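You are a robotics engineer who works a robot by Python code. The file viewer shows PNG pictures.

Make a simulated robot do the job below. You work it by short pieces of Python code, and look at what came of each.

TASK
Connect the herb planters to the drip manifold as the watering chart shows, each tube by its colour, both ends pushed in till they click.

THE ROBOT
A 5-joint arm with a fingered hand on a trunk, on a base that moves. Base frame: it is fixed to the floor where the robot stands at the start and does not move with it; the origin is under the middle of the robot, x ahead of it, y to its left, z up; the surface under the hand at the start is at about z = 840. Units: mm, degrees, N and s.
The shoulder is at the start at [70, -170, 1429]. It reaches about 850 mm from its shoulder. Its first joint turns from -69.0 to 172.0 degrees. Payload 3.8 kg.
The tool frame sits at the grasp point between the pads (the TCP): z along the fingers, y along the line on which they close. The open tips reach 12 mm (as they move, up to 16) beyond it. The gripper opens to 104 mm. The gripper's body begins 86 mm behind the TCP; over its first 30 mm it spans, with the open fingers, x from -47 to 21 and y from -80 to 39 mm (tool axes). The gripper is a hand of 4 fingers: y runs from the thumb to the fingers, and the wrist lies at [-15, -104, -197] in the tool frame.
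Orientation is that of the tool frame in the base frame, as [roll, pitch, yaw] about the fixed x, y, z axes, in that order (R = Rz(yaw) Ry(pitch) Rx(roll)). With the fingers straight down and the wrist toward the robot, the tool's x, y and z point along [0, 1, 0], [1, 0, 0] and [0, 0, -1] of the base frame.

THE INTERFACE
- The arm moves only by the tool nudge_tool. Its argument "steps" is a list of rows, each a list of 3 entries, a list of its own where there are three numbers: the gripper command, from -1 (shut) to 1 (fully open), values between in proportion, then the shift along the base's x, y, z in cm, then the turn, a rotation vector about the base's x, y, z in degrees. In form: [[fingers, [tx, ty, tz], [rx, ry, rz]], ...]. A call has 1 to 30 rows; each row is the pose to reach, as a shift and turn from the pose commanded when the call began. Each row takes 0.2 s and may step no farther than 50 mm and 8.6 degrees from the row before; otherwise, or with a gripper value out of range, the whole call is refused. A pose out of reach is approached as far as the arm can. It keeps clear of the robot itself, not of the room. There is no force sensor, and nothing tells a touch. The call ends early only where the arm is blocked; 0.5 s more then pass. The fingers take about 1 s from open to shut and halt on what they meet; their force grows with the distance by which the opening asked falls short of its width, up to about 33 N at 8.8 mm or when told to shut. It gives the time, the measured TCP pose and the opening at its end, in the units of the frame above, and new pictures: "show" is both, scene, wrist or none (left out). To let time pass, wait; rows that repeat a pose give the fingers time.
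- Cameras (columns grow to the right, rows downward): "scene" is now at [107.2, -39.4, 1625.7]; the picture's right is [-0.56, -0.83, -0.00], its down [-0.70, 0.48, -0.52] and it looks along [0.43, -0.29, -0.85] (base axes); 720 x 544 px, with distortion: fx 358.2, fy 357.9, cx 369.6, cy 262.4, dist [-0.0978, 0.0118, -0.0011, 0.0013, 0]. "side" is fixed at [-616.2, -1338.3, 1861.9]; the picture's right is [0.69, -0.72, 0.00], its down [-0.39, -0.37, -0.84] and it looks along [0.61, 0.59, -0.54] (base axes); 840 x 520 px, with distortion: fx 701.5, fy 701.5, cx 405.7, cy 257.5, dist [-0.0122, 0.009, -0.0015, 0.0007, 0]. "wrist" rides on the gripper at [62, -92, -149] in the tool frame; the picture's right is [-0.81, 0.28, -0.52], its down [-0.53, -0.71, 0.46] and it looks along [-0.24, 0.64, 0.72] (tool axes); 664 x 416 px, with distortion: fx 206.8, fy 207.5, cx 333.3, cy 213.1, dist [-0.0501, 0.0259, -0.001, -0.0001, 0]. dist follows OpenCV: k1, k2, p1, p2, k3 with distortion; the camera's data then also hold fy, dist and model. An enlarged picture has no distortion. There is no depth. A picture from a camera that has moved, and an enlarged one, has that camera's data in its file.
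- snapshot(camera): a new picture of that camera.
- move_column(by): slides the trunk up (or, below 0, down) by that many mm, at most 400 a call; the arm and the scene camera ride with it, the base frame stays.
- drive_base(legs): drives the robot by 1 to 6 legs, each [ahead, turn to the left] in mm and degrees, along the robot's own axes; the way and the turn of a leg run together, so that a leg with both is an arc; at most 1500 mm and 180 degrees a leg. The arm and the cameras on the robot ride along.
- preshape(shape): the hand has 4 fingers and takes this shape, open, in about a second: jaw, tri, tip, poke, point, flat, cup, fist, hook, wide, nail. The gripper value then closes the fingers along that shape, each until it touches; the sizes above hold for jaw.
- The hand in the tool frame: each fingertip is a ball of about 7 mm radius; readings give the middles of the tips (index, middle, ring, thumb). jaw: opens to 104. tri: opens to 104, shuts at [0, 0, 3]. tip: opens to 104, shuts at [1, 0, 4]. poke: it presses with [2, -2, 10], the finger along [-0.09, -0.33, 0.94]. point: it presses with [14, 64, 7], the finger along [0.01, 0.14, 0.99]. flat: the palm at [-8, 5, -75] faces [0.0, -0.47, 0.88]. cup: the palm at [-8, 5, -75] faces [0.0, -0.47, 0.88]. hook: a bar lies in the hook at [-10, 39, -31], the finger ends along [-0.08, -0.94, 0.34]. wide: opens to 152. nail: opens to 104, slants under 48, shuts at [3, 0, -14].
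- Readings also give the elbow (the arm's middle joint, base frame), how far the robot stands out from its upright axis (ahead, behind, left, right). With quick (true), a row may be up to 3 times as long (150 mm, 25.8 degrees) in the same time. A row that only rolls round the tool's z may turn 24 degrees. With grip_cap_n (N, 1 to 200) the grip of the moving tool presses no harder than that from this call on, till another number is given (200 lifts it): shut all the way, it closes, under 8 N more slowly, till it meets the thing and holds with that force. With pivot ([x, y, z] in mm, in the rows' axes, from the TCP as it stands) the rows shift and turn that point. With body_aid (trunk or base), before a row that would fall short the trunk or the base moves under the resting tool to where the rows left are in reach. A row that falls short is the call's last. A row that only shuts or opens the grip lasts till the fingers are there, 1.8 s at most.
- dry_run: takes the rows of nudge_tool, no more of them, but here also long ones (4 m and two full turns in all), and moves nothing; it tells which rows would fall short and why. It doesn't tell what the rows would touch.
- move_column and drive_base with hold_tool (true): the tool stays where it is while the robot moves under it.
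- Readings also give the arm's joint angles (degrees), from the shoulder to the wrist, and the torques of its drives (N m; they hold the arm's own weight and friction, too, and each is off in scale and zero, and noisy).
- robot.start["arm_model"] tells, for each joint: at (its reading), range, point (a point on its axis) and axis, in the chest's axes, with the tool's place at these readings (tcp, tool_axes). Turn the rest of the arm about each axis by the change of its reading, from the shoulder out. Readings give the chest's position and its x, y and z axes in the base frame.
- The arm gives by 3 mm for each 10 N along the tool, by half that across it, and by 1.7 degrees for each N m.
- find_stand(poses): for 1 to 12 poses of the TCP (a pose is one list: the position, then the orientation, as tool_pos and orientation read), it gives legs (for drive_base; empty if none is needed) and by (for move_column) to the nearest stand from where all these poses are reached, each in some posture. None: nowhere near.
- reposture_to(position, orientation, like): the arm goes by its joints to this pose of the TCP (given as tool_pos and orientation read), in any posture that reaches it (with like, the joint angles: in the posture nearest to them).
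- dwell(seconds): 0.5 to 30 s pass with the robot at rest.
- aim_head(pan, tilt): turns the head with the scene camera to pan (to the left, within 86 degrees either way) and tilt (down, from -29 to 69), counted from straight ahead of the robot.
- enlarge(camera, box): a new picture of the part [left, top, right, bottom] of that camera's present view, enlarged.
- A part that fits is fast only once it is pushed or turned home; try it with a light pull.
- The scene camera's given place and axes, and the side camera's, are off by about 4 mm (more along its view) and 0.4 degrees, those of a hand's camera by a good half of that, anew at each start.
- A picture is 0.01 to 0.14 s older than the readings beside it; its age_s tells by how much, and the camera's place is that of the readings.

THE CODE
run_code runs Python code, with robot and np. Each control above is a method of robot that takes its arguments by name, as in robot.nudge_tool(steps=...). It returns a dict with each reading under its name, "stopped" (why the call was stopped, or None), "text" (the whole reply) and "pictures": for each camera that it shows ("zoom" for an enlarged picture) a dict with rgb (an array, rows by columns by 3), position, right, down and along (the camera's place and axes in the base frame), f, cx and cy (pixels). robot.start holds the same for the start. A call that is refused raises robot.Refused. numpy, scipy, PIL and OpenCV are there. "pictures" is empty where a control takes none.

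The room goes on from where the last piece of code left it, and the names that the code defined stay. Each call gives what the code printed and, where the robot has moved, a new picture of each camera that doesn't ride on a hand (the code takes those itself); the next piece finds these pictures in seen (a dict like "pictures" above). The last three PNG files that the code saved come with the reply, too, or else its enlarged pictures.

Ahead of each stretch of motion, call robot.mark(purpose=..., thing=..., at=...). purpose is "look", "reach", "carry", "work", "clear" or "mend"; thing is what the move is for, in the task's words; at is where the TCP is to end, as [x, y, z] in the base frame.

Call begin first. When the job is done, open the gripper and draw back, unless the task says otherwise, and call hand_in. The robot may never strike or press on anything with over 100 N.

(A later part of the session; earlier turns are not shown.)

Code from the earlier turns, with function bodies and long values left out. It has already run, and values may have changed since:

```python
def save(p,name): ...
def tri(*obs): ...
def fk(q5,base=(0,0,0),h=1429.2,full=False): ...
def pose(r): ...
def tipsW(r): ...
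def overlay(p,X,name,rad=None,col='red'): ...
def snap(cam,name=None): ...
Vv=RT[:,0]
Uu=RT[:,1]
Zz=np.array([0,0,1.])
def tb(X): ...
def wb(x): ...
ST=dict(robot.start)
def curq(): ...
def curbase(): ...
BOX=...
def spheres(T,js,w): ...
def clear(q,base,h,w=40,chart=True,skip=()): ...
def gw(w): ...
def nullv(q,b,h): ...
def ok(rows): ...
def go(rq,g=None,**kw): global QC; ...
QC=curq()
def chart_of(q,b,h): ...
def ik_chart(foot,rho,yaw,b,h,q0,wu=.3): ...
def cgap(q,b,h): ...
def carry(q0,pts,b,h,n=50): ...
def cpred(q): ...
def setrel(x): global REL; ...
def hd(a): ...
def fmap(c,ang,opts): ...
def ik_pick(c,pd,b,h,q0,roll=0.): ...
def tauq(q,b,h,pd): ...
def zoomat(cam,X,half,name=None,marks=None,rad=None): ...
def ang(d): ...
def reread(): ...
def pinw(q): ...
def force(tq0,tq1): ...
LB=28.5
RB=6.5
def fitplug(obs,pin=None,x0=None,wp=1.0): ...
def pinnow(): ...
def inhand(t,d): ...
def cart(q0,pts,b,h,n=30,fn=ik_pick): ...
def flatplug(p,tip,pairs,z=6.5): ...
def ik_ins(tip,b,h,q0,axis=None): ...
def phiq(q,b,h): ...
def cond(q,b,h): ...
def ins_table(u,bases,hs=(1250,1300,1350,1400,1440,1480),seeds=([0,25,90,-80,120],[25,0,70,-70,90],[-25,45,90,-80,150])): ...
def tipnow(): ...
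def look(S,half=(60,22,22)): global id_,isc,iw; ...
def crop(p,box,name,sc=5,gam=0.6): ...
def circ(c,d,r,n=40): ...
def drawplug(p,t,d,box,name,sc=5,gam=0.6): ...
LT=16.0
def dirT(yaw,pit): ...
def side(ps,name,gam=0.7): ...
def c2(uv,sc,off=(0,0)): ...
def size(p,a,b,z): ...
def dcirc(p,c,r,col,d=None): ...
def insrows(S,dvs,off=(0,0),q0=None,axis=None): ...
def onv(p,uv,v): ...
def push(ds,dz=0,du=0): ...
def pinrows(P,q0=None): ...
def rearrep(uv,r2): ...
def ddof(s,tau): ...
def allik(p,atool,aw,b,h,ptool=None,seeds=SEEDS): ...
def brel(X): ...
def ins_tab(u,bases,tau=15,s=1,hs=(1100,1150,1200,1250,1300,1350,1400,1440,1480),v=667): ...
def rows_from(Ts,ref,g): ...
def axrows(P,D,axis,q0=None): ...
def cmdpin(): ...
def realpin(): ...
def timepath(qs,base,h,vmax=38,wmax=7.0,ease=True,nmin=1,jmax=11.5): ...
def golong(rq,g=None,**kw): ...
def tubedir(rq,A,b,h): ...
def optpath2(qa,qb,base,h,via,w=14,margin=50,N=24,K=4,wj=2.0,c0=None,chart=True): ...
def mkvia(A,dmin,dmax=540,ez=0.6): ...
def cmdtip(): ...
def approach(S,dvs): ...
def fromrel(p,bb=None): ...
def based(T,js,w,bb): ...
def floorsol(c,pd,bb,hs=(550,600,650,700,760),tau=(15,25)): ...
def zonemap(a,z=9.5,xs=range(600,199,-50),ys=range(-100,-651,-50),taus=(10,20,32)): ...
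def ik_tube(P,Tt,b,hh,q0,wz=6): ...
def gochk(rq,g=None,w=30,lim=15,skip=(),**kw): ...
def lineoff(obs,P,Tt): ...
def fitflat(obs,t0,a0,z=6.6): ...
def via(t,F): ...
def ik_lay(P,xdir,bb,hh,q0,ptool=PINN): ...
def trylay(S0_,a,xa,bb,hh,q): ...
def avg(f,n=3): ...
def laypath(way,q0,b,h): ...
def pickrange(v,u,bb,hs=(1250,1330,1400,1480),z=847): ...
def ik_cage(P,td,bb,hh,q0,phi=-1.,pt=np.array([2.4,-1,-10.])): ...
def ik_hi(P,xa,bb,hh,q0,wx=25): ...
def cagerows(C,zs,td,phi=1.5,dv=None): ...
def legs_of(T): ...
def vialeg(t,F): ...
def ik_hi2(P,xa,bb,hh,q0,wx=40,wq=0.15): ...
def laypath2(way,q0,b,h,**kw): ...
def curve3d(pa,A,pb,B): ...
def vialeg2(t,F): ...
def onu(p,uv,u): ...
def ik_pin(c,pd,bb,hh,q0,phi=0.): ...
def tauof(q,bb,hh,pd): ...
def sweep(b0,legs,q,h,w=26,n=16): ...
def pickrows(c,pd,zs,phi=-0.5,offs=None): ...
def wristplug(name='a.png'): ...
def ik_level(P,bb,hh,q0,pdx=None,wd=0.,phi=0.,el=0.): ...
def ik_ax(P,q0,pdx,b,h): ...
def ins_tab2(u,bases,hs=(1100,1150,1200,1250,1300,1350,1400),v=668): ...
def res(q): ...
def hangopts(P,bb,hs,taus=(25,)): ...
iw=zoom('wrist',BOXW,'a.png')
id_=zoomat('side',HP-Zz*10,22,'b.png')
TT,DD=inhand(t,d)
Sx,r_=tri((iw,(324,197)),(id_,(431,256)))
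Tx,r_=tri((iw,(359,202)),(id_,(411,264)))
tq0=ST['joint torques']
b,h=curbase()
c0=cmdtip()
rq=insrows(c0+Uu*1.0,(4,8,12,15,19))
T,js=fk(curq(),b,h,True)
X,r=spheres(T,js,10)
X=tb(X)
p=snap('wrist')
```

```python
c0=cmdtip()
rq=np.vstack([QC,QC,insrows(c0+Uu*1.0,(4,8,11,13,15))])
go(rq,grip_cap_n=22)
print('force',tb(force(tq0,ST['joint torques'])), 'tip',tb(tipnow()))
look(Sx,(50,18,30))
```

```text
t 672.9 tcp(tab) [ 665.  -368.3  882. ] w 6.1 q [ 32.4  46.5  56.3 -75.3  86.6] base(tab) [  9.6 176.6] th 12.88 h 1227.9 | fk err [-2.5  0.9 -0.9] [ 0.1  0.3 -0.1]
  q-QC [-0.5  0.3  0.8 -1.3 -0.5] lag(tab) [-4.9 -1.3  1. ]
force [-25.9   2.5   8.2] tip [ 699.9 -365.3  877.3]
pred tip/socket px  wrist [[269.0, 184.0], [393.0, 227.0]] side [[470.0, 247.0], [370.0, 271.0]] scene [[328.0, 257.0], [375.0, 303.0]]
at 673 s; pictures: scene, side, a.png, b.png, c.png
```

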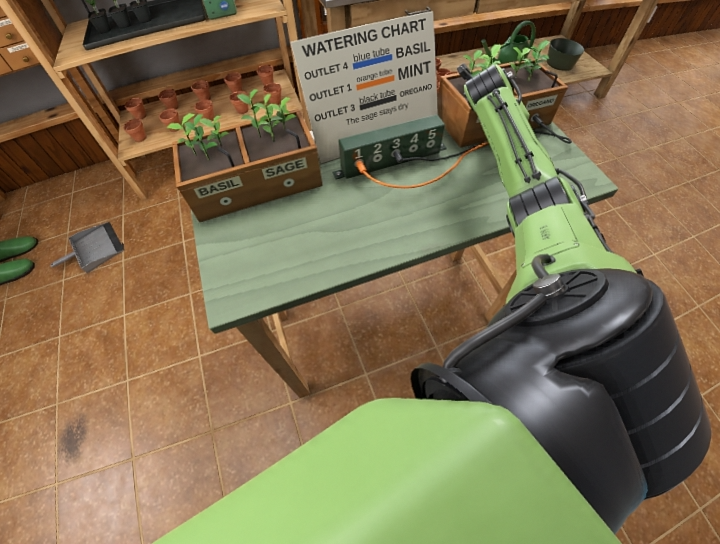

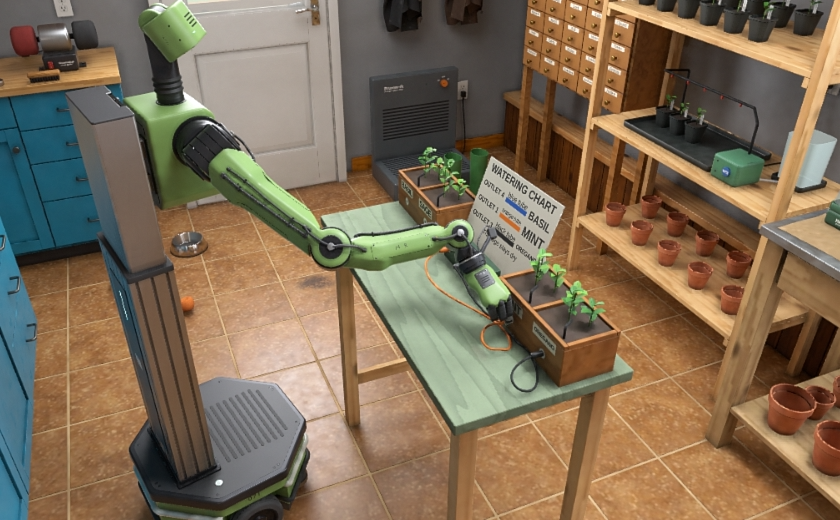

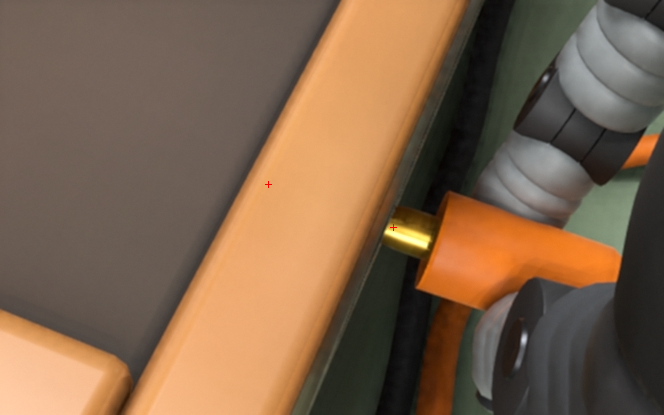

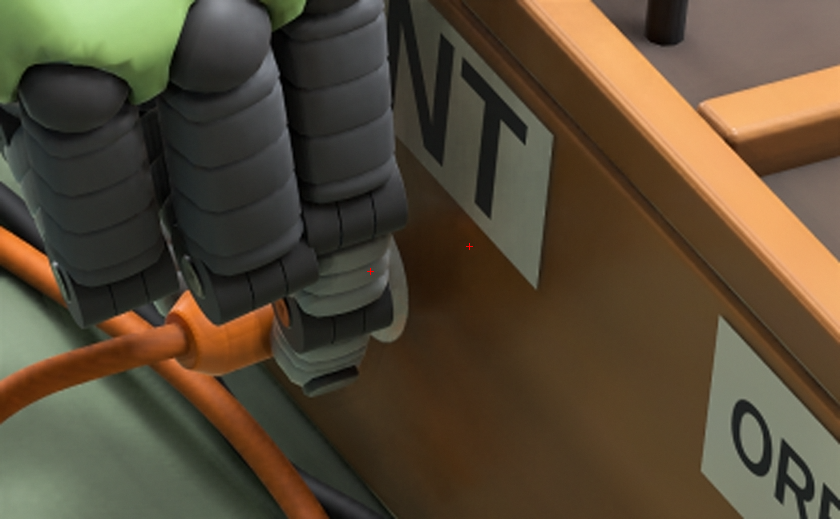

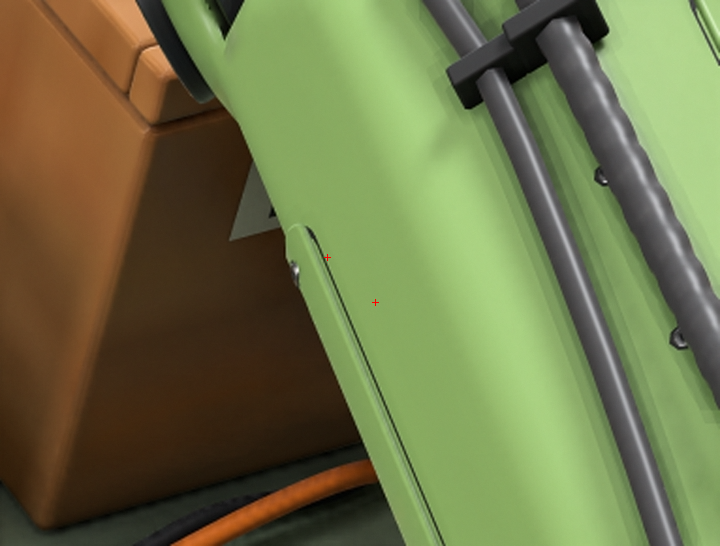

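```python
iw2=zoomat('wrist',Sx-Vv*18,28,'a.png');id2=zoomat('side',Sx-Vv*18,14,'b.png')
T=pose(ST)
t,d,rms=fitplug([(iw,'front',(432,242)),(iw,'side',(452,193)),(iw,'side',(600,243)),(iw,'side',(418,290)),(iw,'side',(480,309)),(id_,'rear',(181,335)),(id_,'side',(225,376))],pinnow(),(tipnow(),T[:3,:3]@DD),wp=0.3)
print(tb(t),tb(d),rms, 'hole',tb(Sx))
inhand(t,d)
print(ST['fingertips'], ST['joint torques'],tq0)
print(tb(tipsW(ST)))
```

```text
[ 692.8 -363.7  879.8] [1.  0.1 0.1] 0.19731597150047353 hole [ 682.4 -365.9  878.2]
tip in tool [26.1 -4.7  9.7] tau 12.7 yaw -7.2 grip behind tip 29.4 axis off pinch [-0.2 -0.2  0.5]
[[1.5, 9.2, 3.9], [-8.2, -1.9, -59.8], [-25.2, -4.2, -66.1], [-5.9, -10.7, 1.7]] [14.76, 9.38, -0.12, 5.96, 0.07, 5.02, 0.7] [8.41, 15.53, 0.09, 3.02, 0.09, 0.37, 0.14]
[[ 667.6 -377.7  879.3]
 [ 640.  -362.7  936.7]
 [ 621.9 -360.3  937.7]
 [ 659.8 -357.8  878. ]]
at 673 s; pictures: a.png, b.png
```

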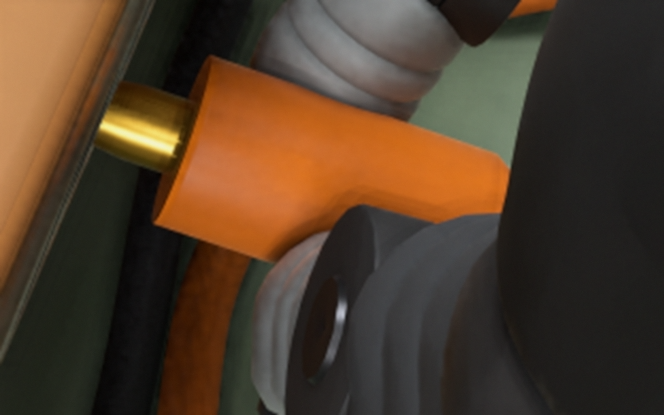

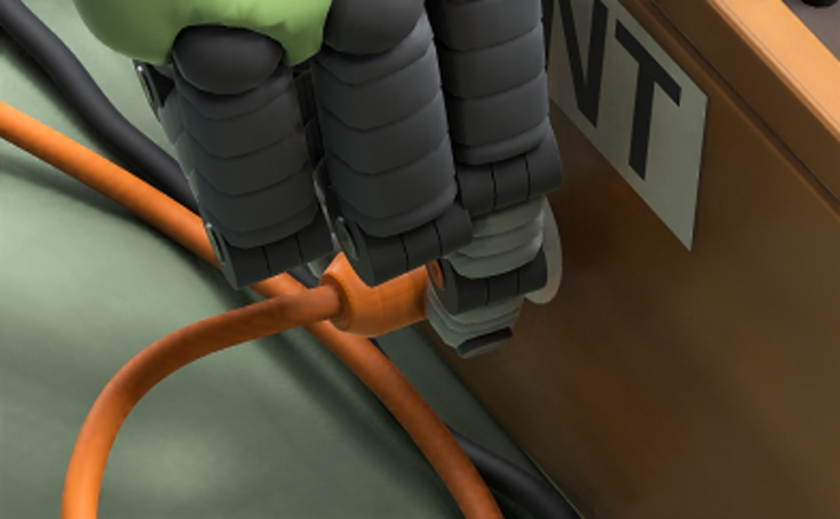

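```python
c0=cmdtip()
rq=np.vstack([insrows(c0+Uu*1.5+Zz*0.5,(0,)),insrows(c0+Uu*3.0+Zz*1.0,(0.5,2,3))])
go(rq)
print('force',tb(force(tq0,ST['joint torques'])), 'tip',tb(tipnow()))
print(ST['fingertips'],tb(tipsW(ST)))
iw2=zoomat('wrist',Sx-Vv*18,28,'a.png');id2=zoomat('side',Sx-Vv*18,14,'b.png')
```

```text
t 674.1 tcp(tab) [ 665.8 -368.5  883.8] w 6.2 q [ 33.2  46.3  55.6 -75.4  86.2] base(tab) [  9.8 176.1] th 12.89 h 1226.9 | fk err [-1.1  1.2 -3. ] [0.  0.1 0.1]
  q-QC [-0.6  0.5  0.8 -1.2 -0.6] lag(tab) [-6.2 -3.2  0.8]
force [-27.6  -1.3   9.3] tip [ 700.7 -365.6  879. ]
[[0.8, 9.5, 4.0], [-8.2, -1.9, -59.8], [-25.2, -4.2, -66.1], [-7.3, -10.4, 0.6]] [[ 667.7 -378.2  880.8]
 [ 641.2 -363.2  938.7]
 [ 623.1 -360.8  939.8]
 [ 659.  -358.2  880.5]]
at 674 s; pictures: scene, side, a.png, b.png
```

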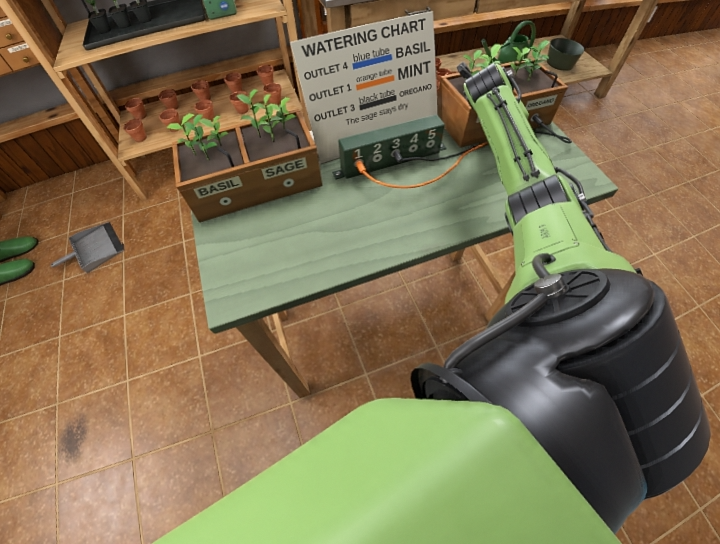

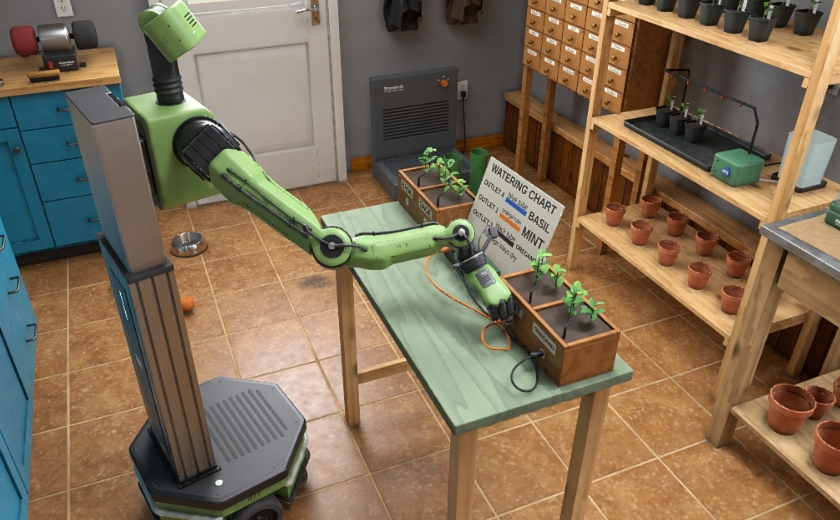

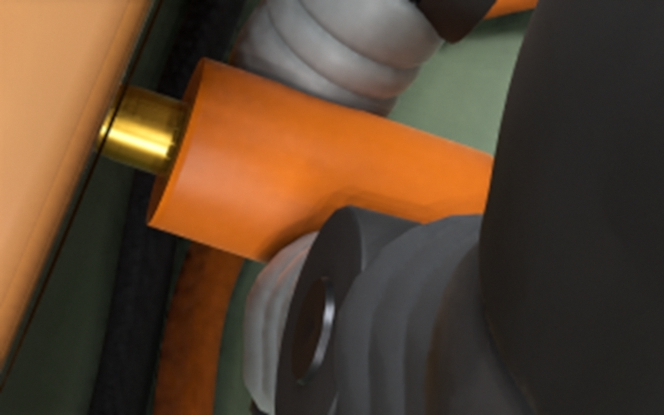

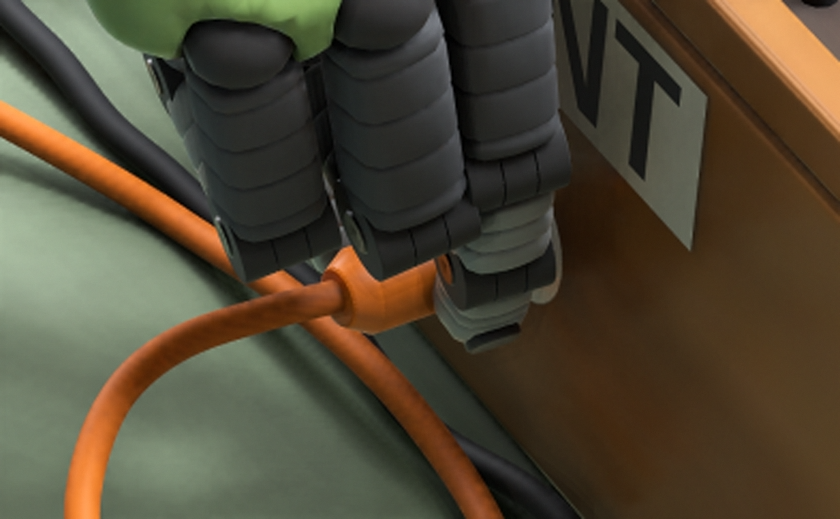

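```python
obs=[(iw2,'front',(175,143)),(iw2,'side',(212,58)),(iw2,'side',(490,154)),(iw2,'side',(150,226)),(iw2,'side',(260,261)),(id2,'rear',(337,296)),(id2,'side',(385,332)),(id2,'side',(432,315))]
T=pose(ST)
t,d,rms=fitplug(obs,pinnow(),(tipnow(),T[:3,:3]@DD),wp=0.1)
print(tb(t),np.round(tb(d)*100,1),rms,'at face',tb(t-d*((t-Sx)@Vv)/(d@Vv)),'hole',tb(Sx))
print(LT,LB,RB)
# planter face lines in the wrist picture for reference
pts=np.array([Sx+Vv*dv for dv in (-44.5,-30,-16,-8,0,8,16)])
overlay(iw2,pts,'a.png');overlay(id2,pts,'b.png')
zoomat('side',wb([670,-502,878]),14,'c.png')
```

```text
[ 693.6 -365.   877.5] [99.6  8.9  0.1] 0.1909476905369526 at face [ 682.4 -366.   877.5] hole [ 682.4 -365.9  878.2]
16.0 28.5 6.5
at 674 s; pictures: a.png, b.png, c.png
```

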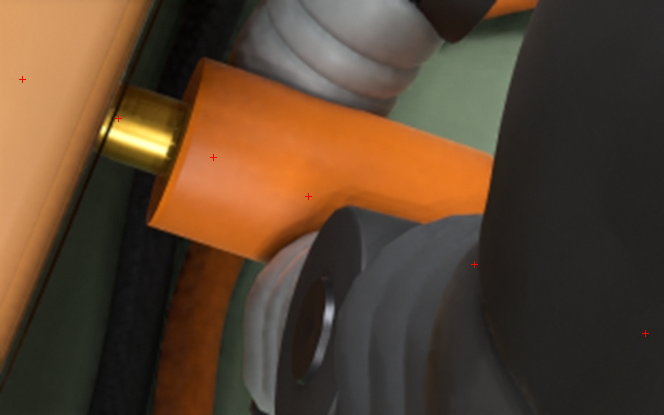

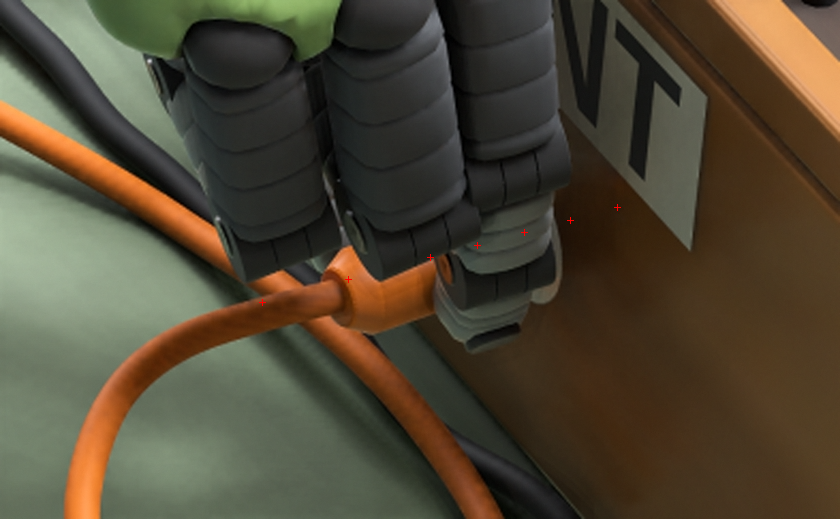

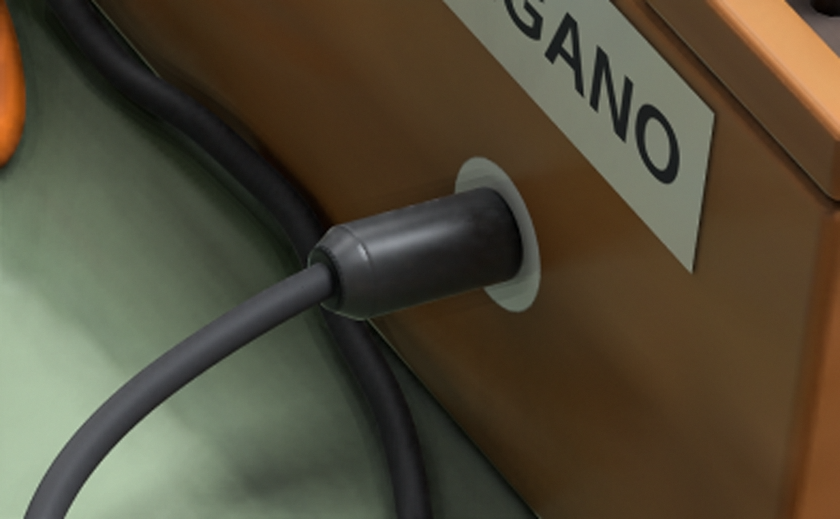

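```python
c0=cmdtip()
rq=np.vstack([insrows(c0+Uu*2+Zz*0.3,(0,)),insrows(c0+Uu*4.0+Zz*0.6,(0,0))])
go(rq)
print('force',tb(force(tq0,ST['joint torques'])), 'tip',tb(tipnow()))
print(ST['fingertips'],tb(tipsW(ST)))
iw2=zoomat('wrist',Sx-Vv*18,28,'a.png',pts);id2=zoomat('side',Sx-Vv*18,14,'b.png',pts)
```

```text
t 675.0 tcp(tab) [ 670.7 -365.7  884.5] w 6.4 q [ 33.1  46.2  56.3 -75.6  86.5] base(tab) [ 13.4 174.8] th 12.94 h 1227.5 | fk err [-0.1  0.3 -1.1] [-0.2  0.2  0.1]
  q-QC [-0.4  0.5  0.5 -0.6 -0.6] lag(tab) [-4.2 -4.3  2.2]
force [-14.5  -4.1   5.1] tip [ 705.7 -362.7  879.9]
[[0.9, 10.9, 5.4], [-8.2, -1.9, -59.8], [-25.2, -4.2, -66.1], [-5.4, -10.0, 0.6]] [[ 673.2 -376.8  880.2]
 [ 645.7 -360.8  939.2]
 [ 627.6 -358.4  940.2]
 [ 665.7 -355.8  881.8]]
at 675 s; pictures: scene, side, a.png, b.png
```

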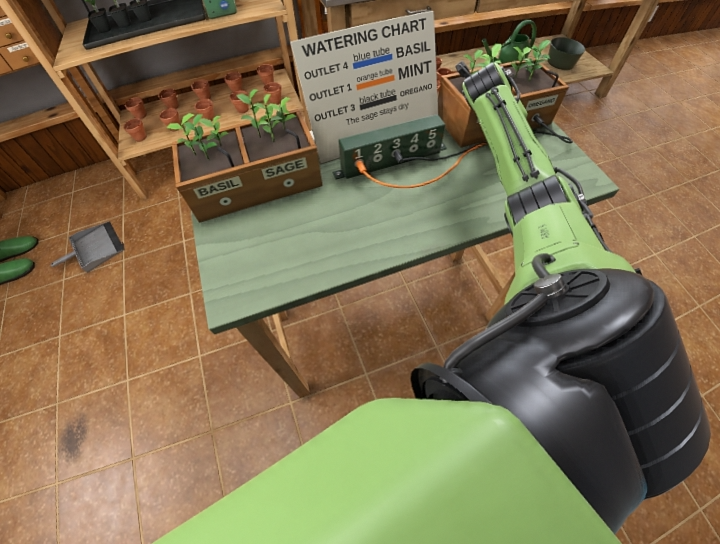

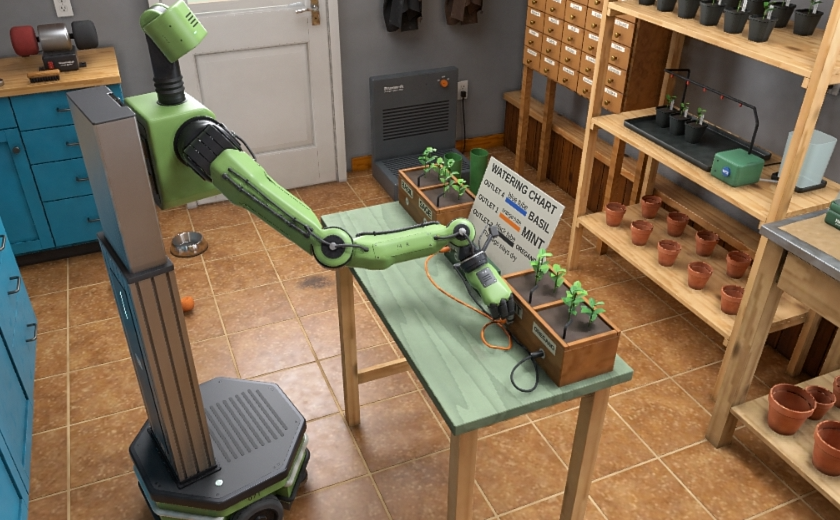

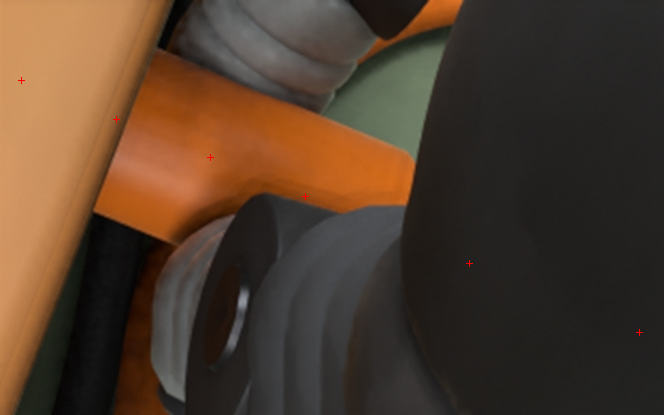

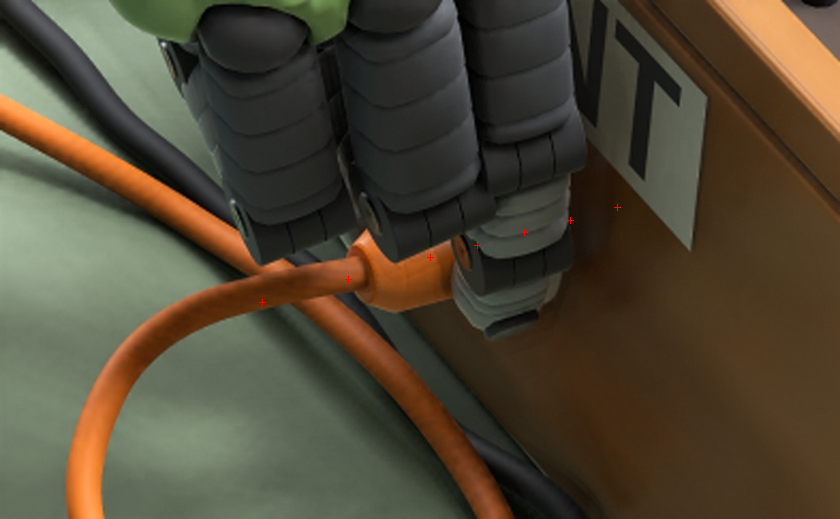

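```python
c0=cmdtip()
rq=np.vstack([insrows(c0-Uu*2.5,(-5,)),insrows(c0-Uu*5-Zz*1.0,(-10,-13,-13))])
go(rq)
print('force',tb(force(tq0,ST['joint torques'])), 'tip',tb(tipnow()))
print(ST['fingertips'],tb(tipsW(ST)))
iw2=zoomat('wrist',Sx-Vv*18,28,'a.png',pts);id2=zoomat('side',Sx-Vv*18,14,'b.png',pts)
```

```text
t 676.2 tcp(tab) [ 665.2 -366.1  883.5] w 6.4 q [ 29.   47.3  61.  -76.1  88.6] base(tab) [ 16.1 175.6] th 12.98 h 1227.1 | fk err [ 0.5 -0.1  0.8] [-0.1 -0.  -0.1]
  q-QC [-0.1  0.3  0.5  0.  -0.6] lag(tab) [ 0.8 -1.2  4.4]
force [10.9 -4.5 -2. ] tip [ 700.1 -362.9  879.2]
[[0.7, 11.1, 3.9], [-8.2, -1.9, -59.8], [-25.2, -4.2, -66.1], [-3.1, -10.2, 2.2]] [[ 667.1 -377.5  881.1]
 [ 639.4 -359.2  937.7]
 [ 621.2 -357.1  938.4]
 [ 662.7 -356.3  879.5]]
at 676 s; pictures: scene, side, a.png, b.png
```

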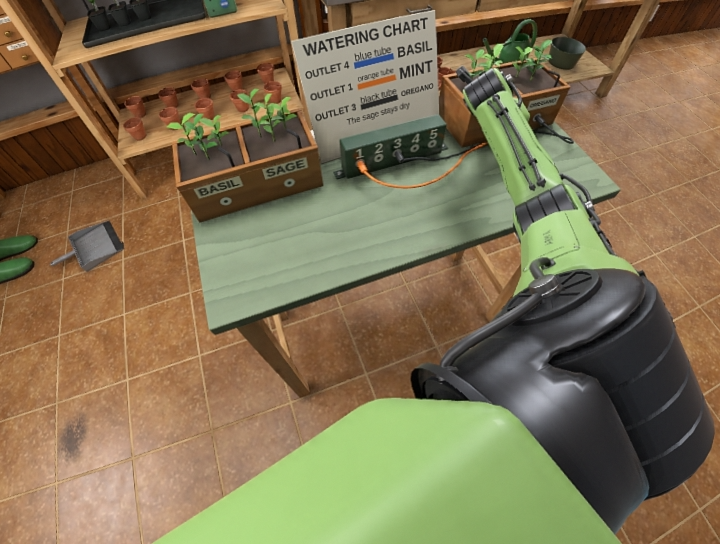

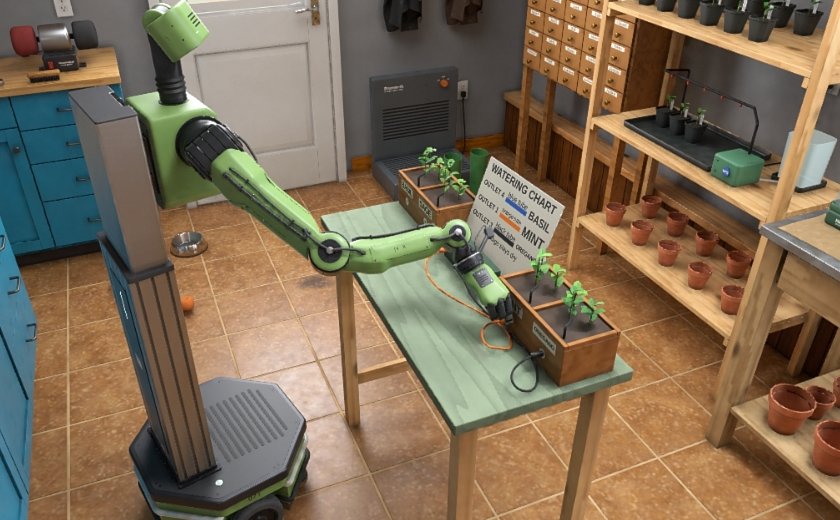

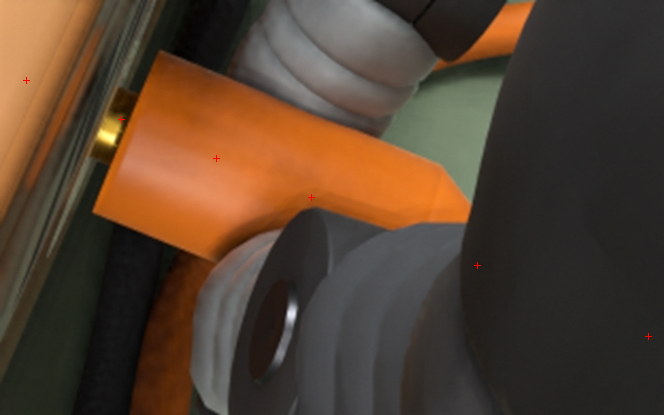

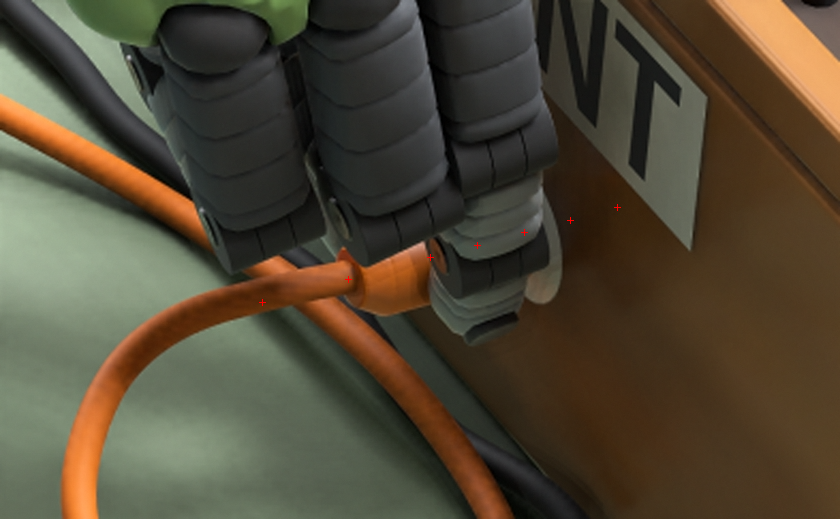

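```python
import linecache
fn=ik_pin.__code__.co_filename;print(fn)
import re
pat=re.sub(r'\d+',r'\\d+',re.escape(fn))
keys=[k for k in linecache.cache if re.fullmatch(pat,k)]
print(len(keys))
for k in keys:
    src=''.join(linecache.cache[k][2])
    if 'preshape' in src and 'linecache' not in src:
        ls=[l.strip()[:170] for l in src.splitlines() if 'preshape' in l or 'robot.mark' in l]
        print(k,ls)
```

```text
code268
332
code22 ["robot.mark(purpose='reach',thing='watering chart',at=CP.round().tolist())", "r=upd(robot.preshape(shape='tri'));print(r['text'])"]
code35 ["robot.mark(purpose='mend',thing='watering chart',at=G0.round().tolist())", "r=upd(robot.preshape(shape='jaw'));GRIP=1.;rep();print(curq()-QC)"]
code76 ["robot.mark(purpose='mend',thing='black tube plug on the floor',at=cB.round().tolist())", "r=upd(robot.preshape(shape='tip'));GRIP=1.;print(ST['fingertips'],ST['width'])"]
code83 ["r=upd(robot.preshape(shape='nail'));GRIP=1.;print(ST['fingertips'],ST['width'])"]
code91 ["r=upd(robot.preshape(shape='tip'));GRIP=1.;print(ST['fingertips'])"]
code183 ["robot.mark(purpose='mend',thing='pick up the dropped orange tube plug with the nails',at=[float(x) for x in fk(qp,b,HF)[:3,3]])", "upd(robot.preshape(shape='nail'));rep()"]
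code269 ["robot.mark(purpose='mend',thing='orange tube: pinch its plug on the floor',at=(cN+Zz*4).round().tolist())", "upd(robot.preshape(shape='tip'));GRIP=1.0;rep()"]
at 676 s; pictures: none, as the robot has not moved
```

```python
c0=cmdtip()
go(insrows(c0,(3,6)))
iw2=zoomat('wrist',Sx-Vv*18,28,'a.png',pts)
robot.mark(purpose='clear',thing='orange tube plug in the mint socket',at=(cmdpin()-pose(ST)[:3,2]*75-Vv*25).round().tolist())
p=cmdpin();tz=fk(QC,*curbase())[:3,2]
rq=np.vstack([[QC],pinrows([p-Vv*2-tz*3,p-Vv*5-tz*12,p-Vv*12-tz*35,p-Vv*25-tz*70])])
go(rq,g=gw(27),grip_cap_n=10)
id2=zoomat('side',Sx-Vv*18,14,'b.png');iw3=zoomat('wrist',Sx-Vv*14,28,'c.png')
```

```text
t 677.2 tcp(tab) [ 668.  -367.4  883.1] w 6.4 q [ 31.2  46.7  58.5 -75.7  87.4] base(tab) [ 13.6 175.9] th 12.87 h 1228.7 | fk err [-0.5  1.6  2.3] [-0.1 -0.  -0. ]
  q-QC [-0.1  0.2  0.7 -0.5 -0.7] lag(tab) [-0.3 -0.3  3.9]
t 680.1 tcp(tab) [ 621.4 -359.6  950.6] w 28.4 q [ 17.8  54.7  83.4 -90.4  93.1] base(tab) [ 13.9 176.4] th 12.92 h 1228.0 | fk err [ 0.   1.1 -0.4] [-0.   0.1  0. ]
  q-QC [ 0.   0.2  0.5 -0.5 -0.9] lag(tab) [-1.   0.8  2.7]
at 680 s; pictures: scene, side, a.png, b.png, c.png
```

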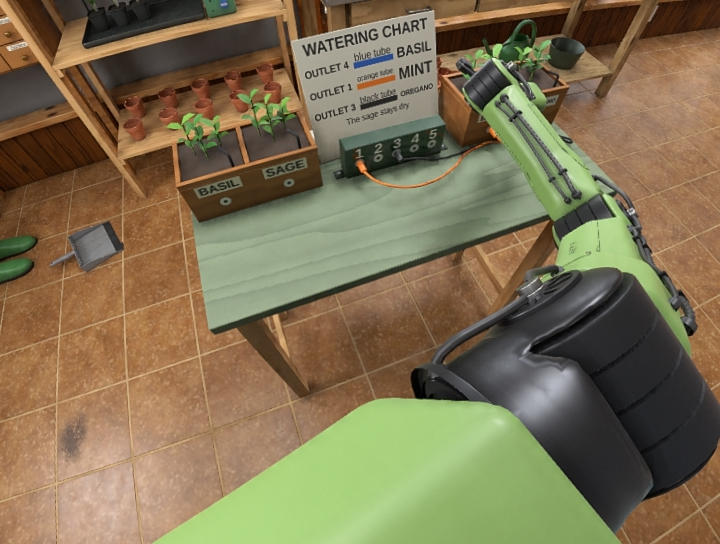

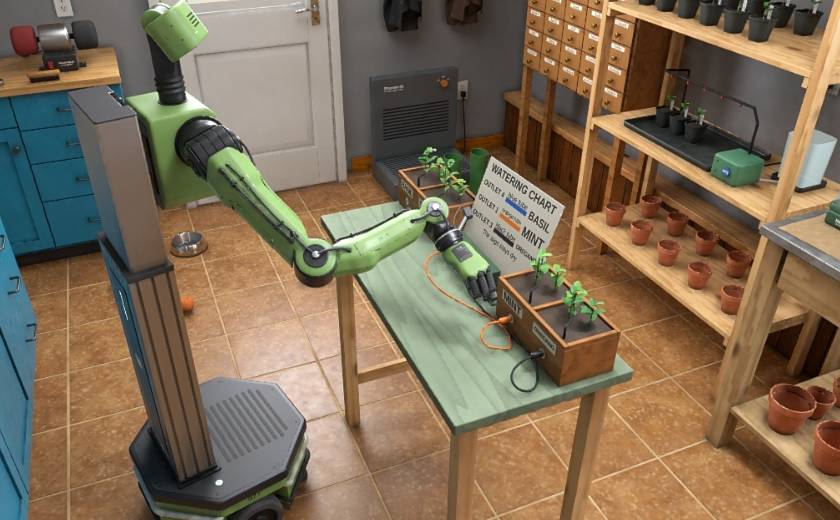

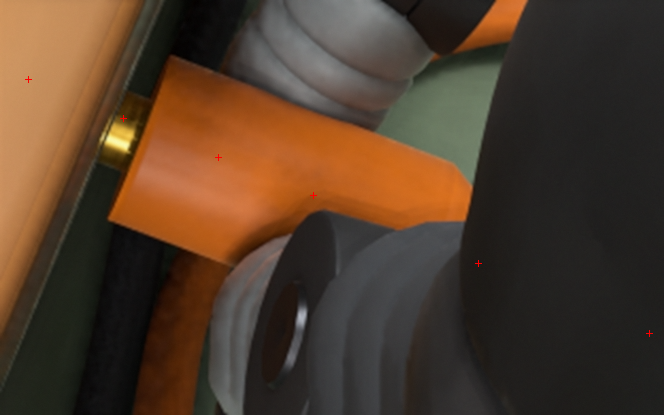

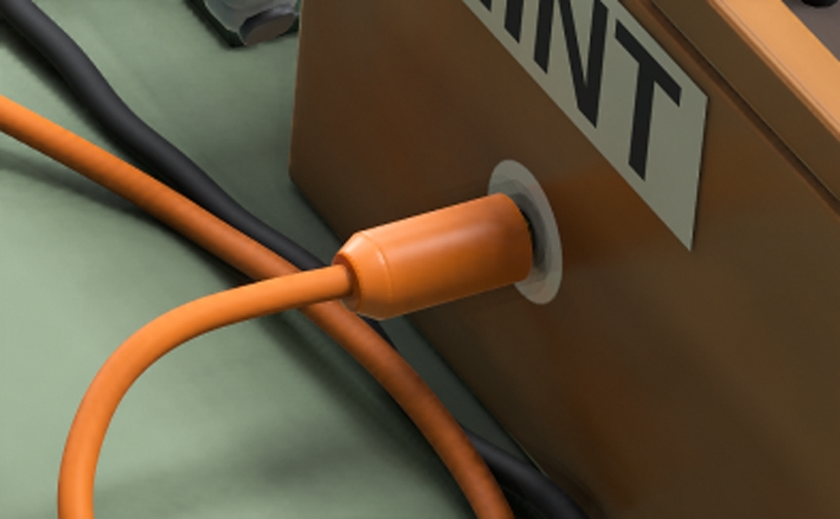

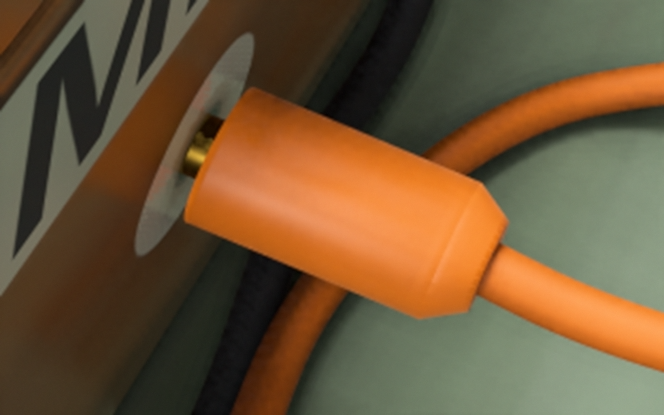

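```python
obs=[(iw3,'front',(217,154)),(iw3,'side',(253,88)),(iw3,'side',(480,181)),(iw3,'side',(186,220)),(iw3,'side',(418,319)),(iw3,'rear',(488,268)),(id2,'rear',(345,279)),(id2,'side',(362,231)),(id2,'side',(500,194)),(id2,'side',(383,320)),(id2,'side',(525,281))]
t,d,rms=fitplug(obs,None,(Sx+Vv*13,Vv));print(tb(t),np.round(tb(d)*100,1),rms)
Sy,r_=tri((iw3,(195,146)),(id2,(525,232)));print(tb(Sy),r_, 'gap',(Sy-(t-d*16))@Vv)
zoomat('scene',wb([672,-31,878]),14,'a.png');zoomat('scene',wb([672,-118,878]),14,'b.png');zoomat('side',wb([672,-502,878]),10,'c.png')
```

```text
[ 697.1 -366.5  878.5] [100.   -0.5   0.5] 0.19915009640034495
[ 682.9 -366.   878.4] [0.4, 0.4] gap 1.8619084686216636
at 680 s; pictures: a.png, b.png, c.png
```

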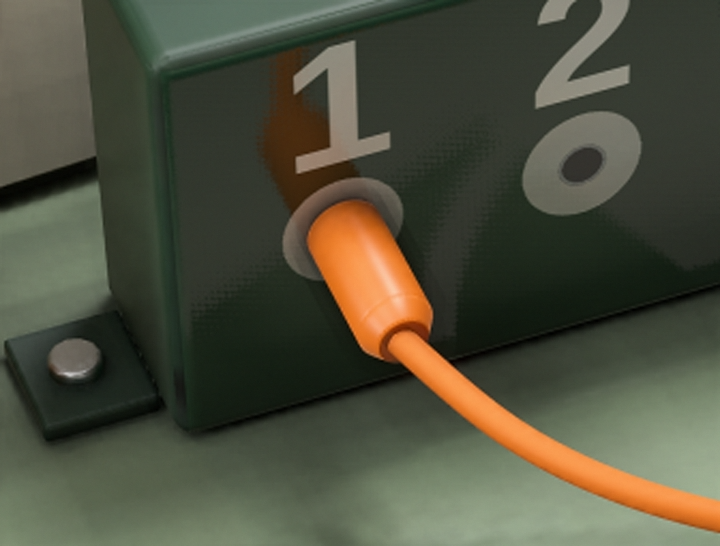

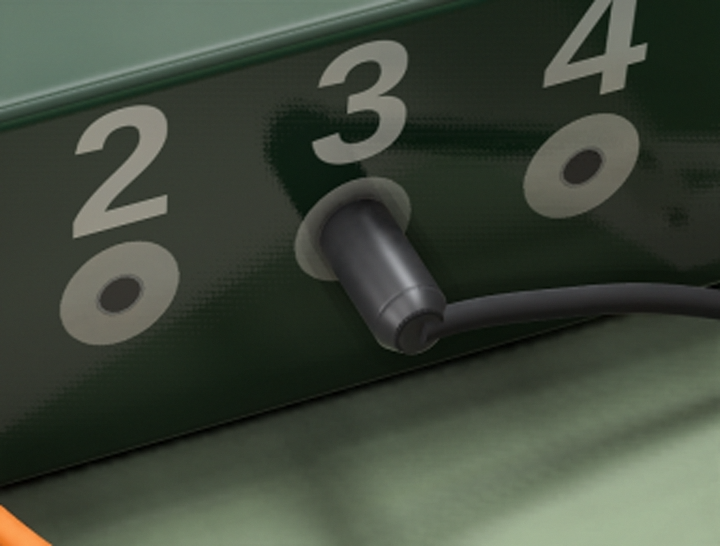

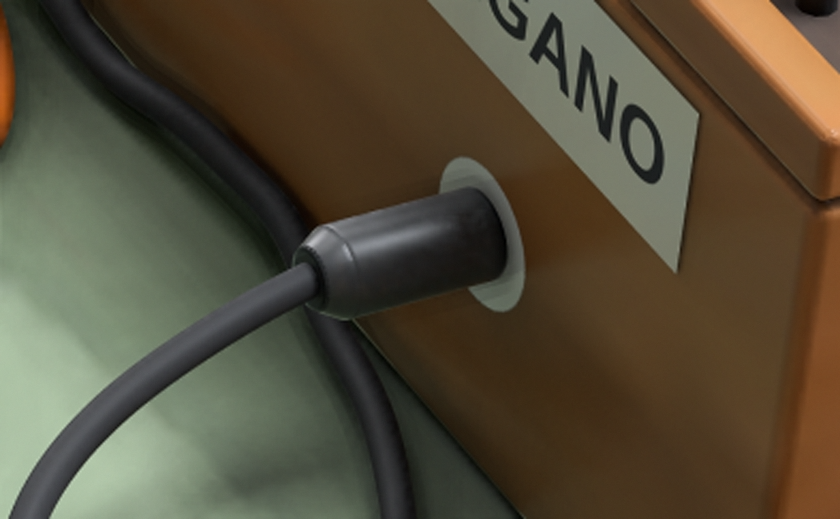

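```python
robot.mark(purpose='mend',thing='orange tube plug: push it home in the mint socket',at=(p+Vv*3).round().tolist())
pg=p-Vv*4.0
rq=pinrows([pg-Vv*12-tz*45,pg-Vv*4-tz*18,pg-Vv*1-tz*5,pg,pg])
go(rq,g=gw(27))
print(tb(tipsW(ST))[[0,3]],tb(pinnow()))
iw2=zoomat('wrist',Sx-Vv*18,28,'a.png',pts);id2=zoomat('side',Sx-Vv*18,14,'b.png',pts)
```

```text
t 681.3 tcp(tab) [ 662.4 -366.3  883.9] w 28.4 q [ 29.4  47.1  60.7 -76.5  88. ] base(tab) [ 13.6 176.4] th 12.92 h 1228.0 | fk err [0.6 1.6 0.5] [ 0.  0. -0.]
  q-QC [-0.1  0.1  0.8 -0.6 -0.9] lag(tab) [-0.6  1.3  2.9]
[[ 663.6 -387.2  882.2]
 [ 662.7 -344.3  878.7]] [ 663.1 -365.8  880.5]
at 681 s; pictures: scene, side, a.png, b.png
```

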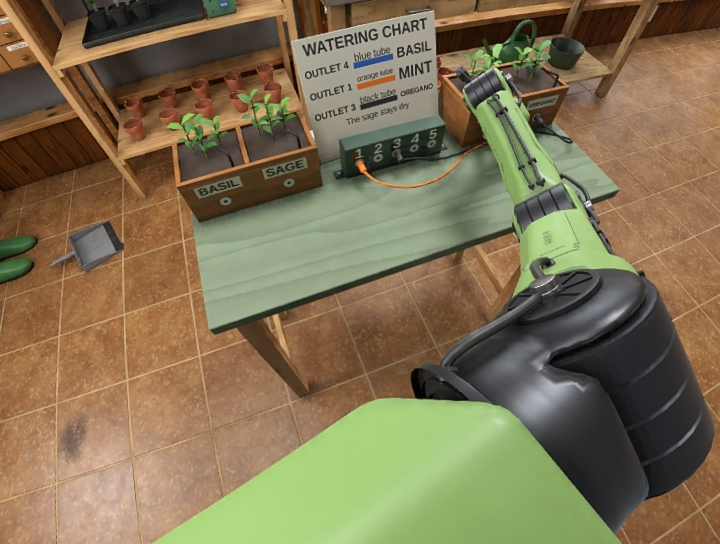

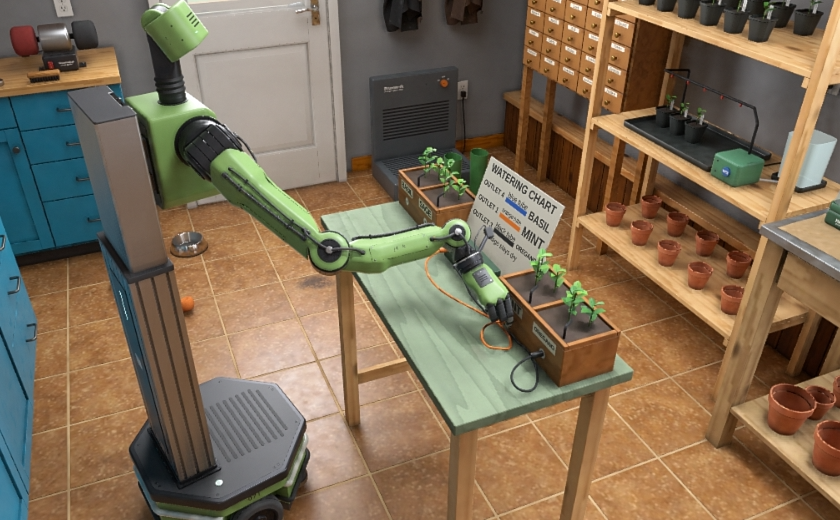

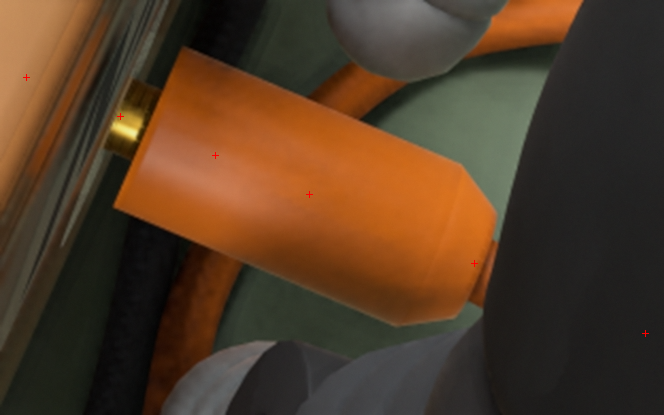

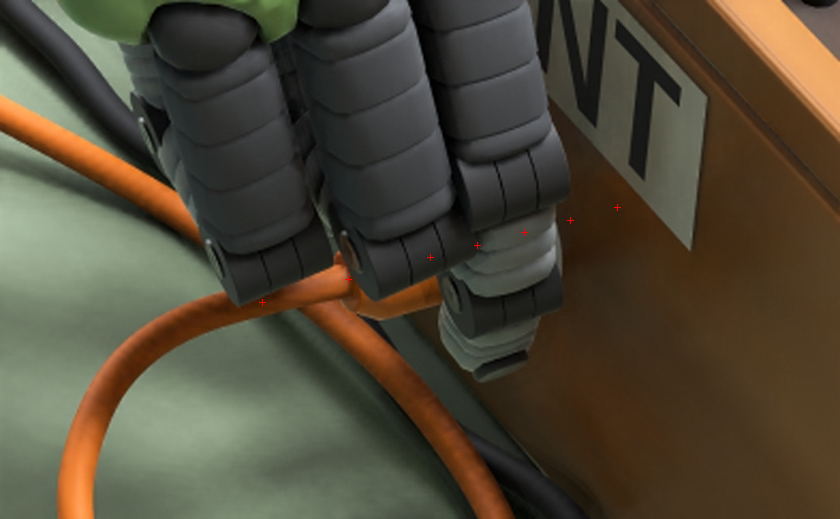

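```python
pg2=pg-Zz*1.5-Vv*0.5
go(pinrows([pg2,pg2]),g=[gw(27),-1],grip_cap_n=20);tq0=ST['joint torques']
print(tb(tipsW(ST))[[0,3]],ST['fingertips'])
go(pinrows([pg2+Vv*dv+Uu*du for dv,du in ((3,.7),(6,1.5),(9,2.3),(11.5,3),(13,3.3))]))
print('force',tb(force(tq0,ST['joint torques'])),tb(tipsW(ST))[[0,3]],ST['fingertips'])
iw2=zoomat('wrist',Sx-Vv*18,28,'a.png',pts);id2=zoomat('side',Sx-Vv*18,14,'b.png',pts)
```

```text
t 682.8 tcp(tab) [ 663.  -366.4  882. ] w 9.3 q [ 29.4  47.1  60.4 -76.2  88.1] base(tab) [ 13.6 176.1] th 12.91 h 1228.0 | fk err [-0.5  0.9  1.3] [ 0.  -0.1 -0.1]
  q-QC [-0.1  0.2  0.7 -0.5 -0.9] lag(tab) [-0.5  0.3  3.3]
[[ 665.8 -377.   879.7]
 [ 663.8 -354.1  878.2]] [[1.6, 10.4, 3.9], [-7.9, -3.2, -49.1], [-25.2, -7.2, -57.9], [0.2, -12.6, 2.8]]
t 684.2 tcp(tab) [ 668.2 -366.3  882.3] w 7.8 q [ 33.5  46.   55.5 -75.2  86. ] base(tab) [ 10.1 175.8] th 12.85 h 1228.7 | fk err [-0.7  1.4  0.1] [-0.   0.1  0.1]
  q-QC [-0.6  0.4  1.  -1.1 -0.7] lag(tab) [-4.6 -1.6  1.7]
force [-22.9  -0.8   7.1] [[ 669.7 -377.5  878.9]
 [ 666.5 -356.   879.2]] [[0.3, 11.0, 4.3], [-7.6, -2.5, -58.8], [-24.5, -4.0, -65.7], [-2.3, -10.5, 1.9]]
at 684 s; pictures: scene, side, a.png, b.png
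```

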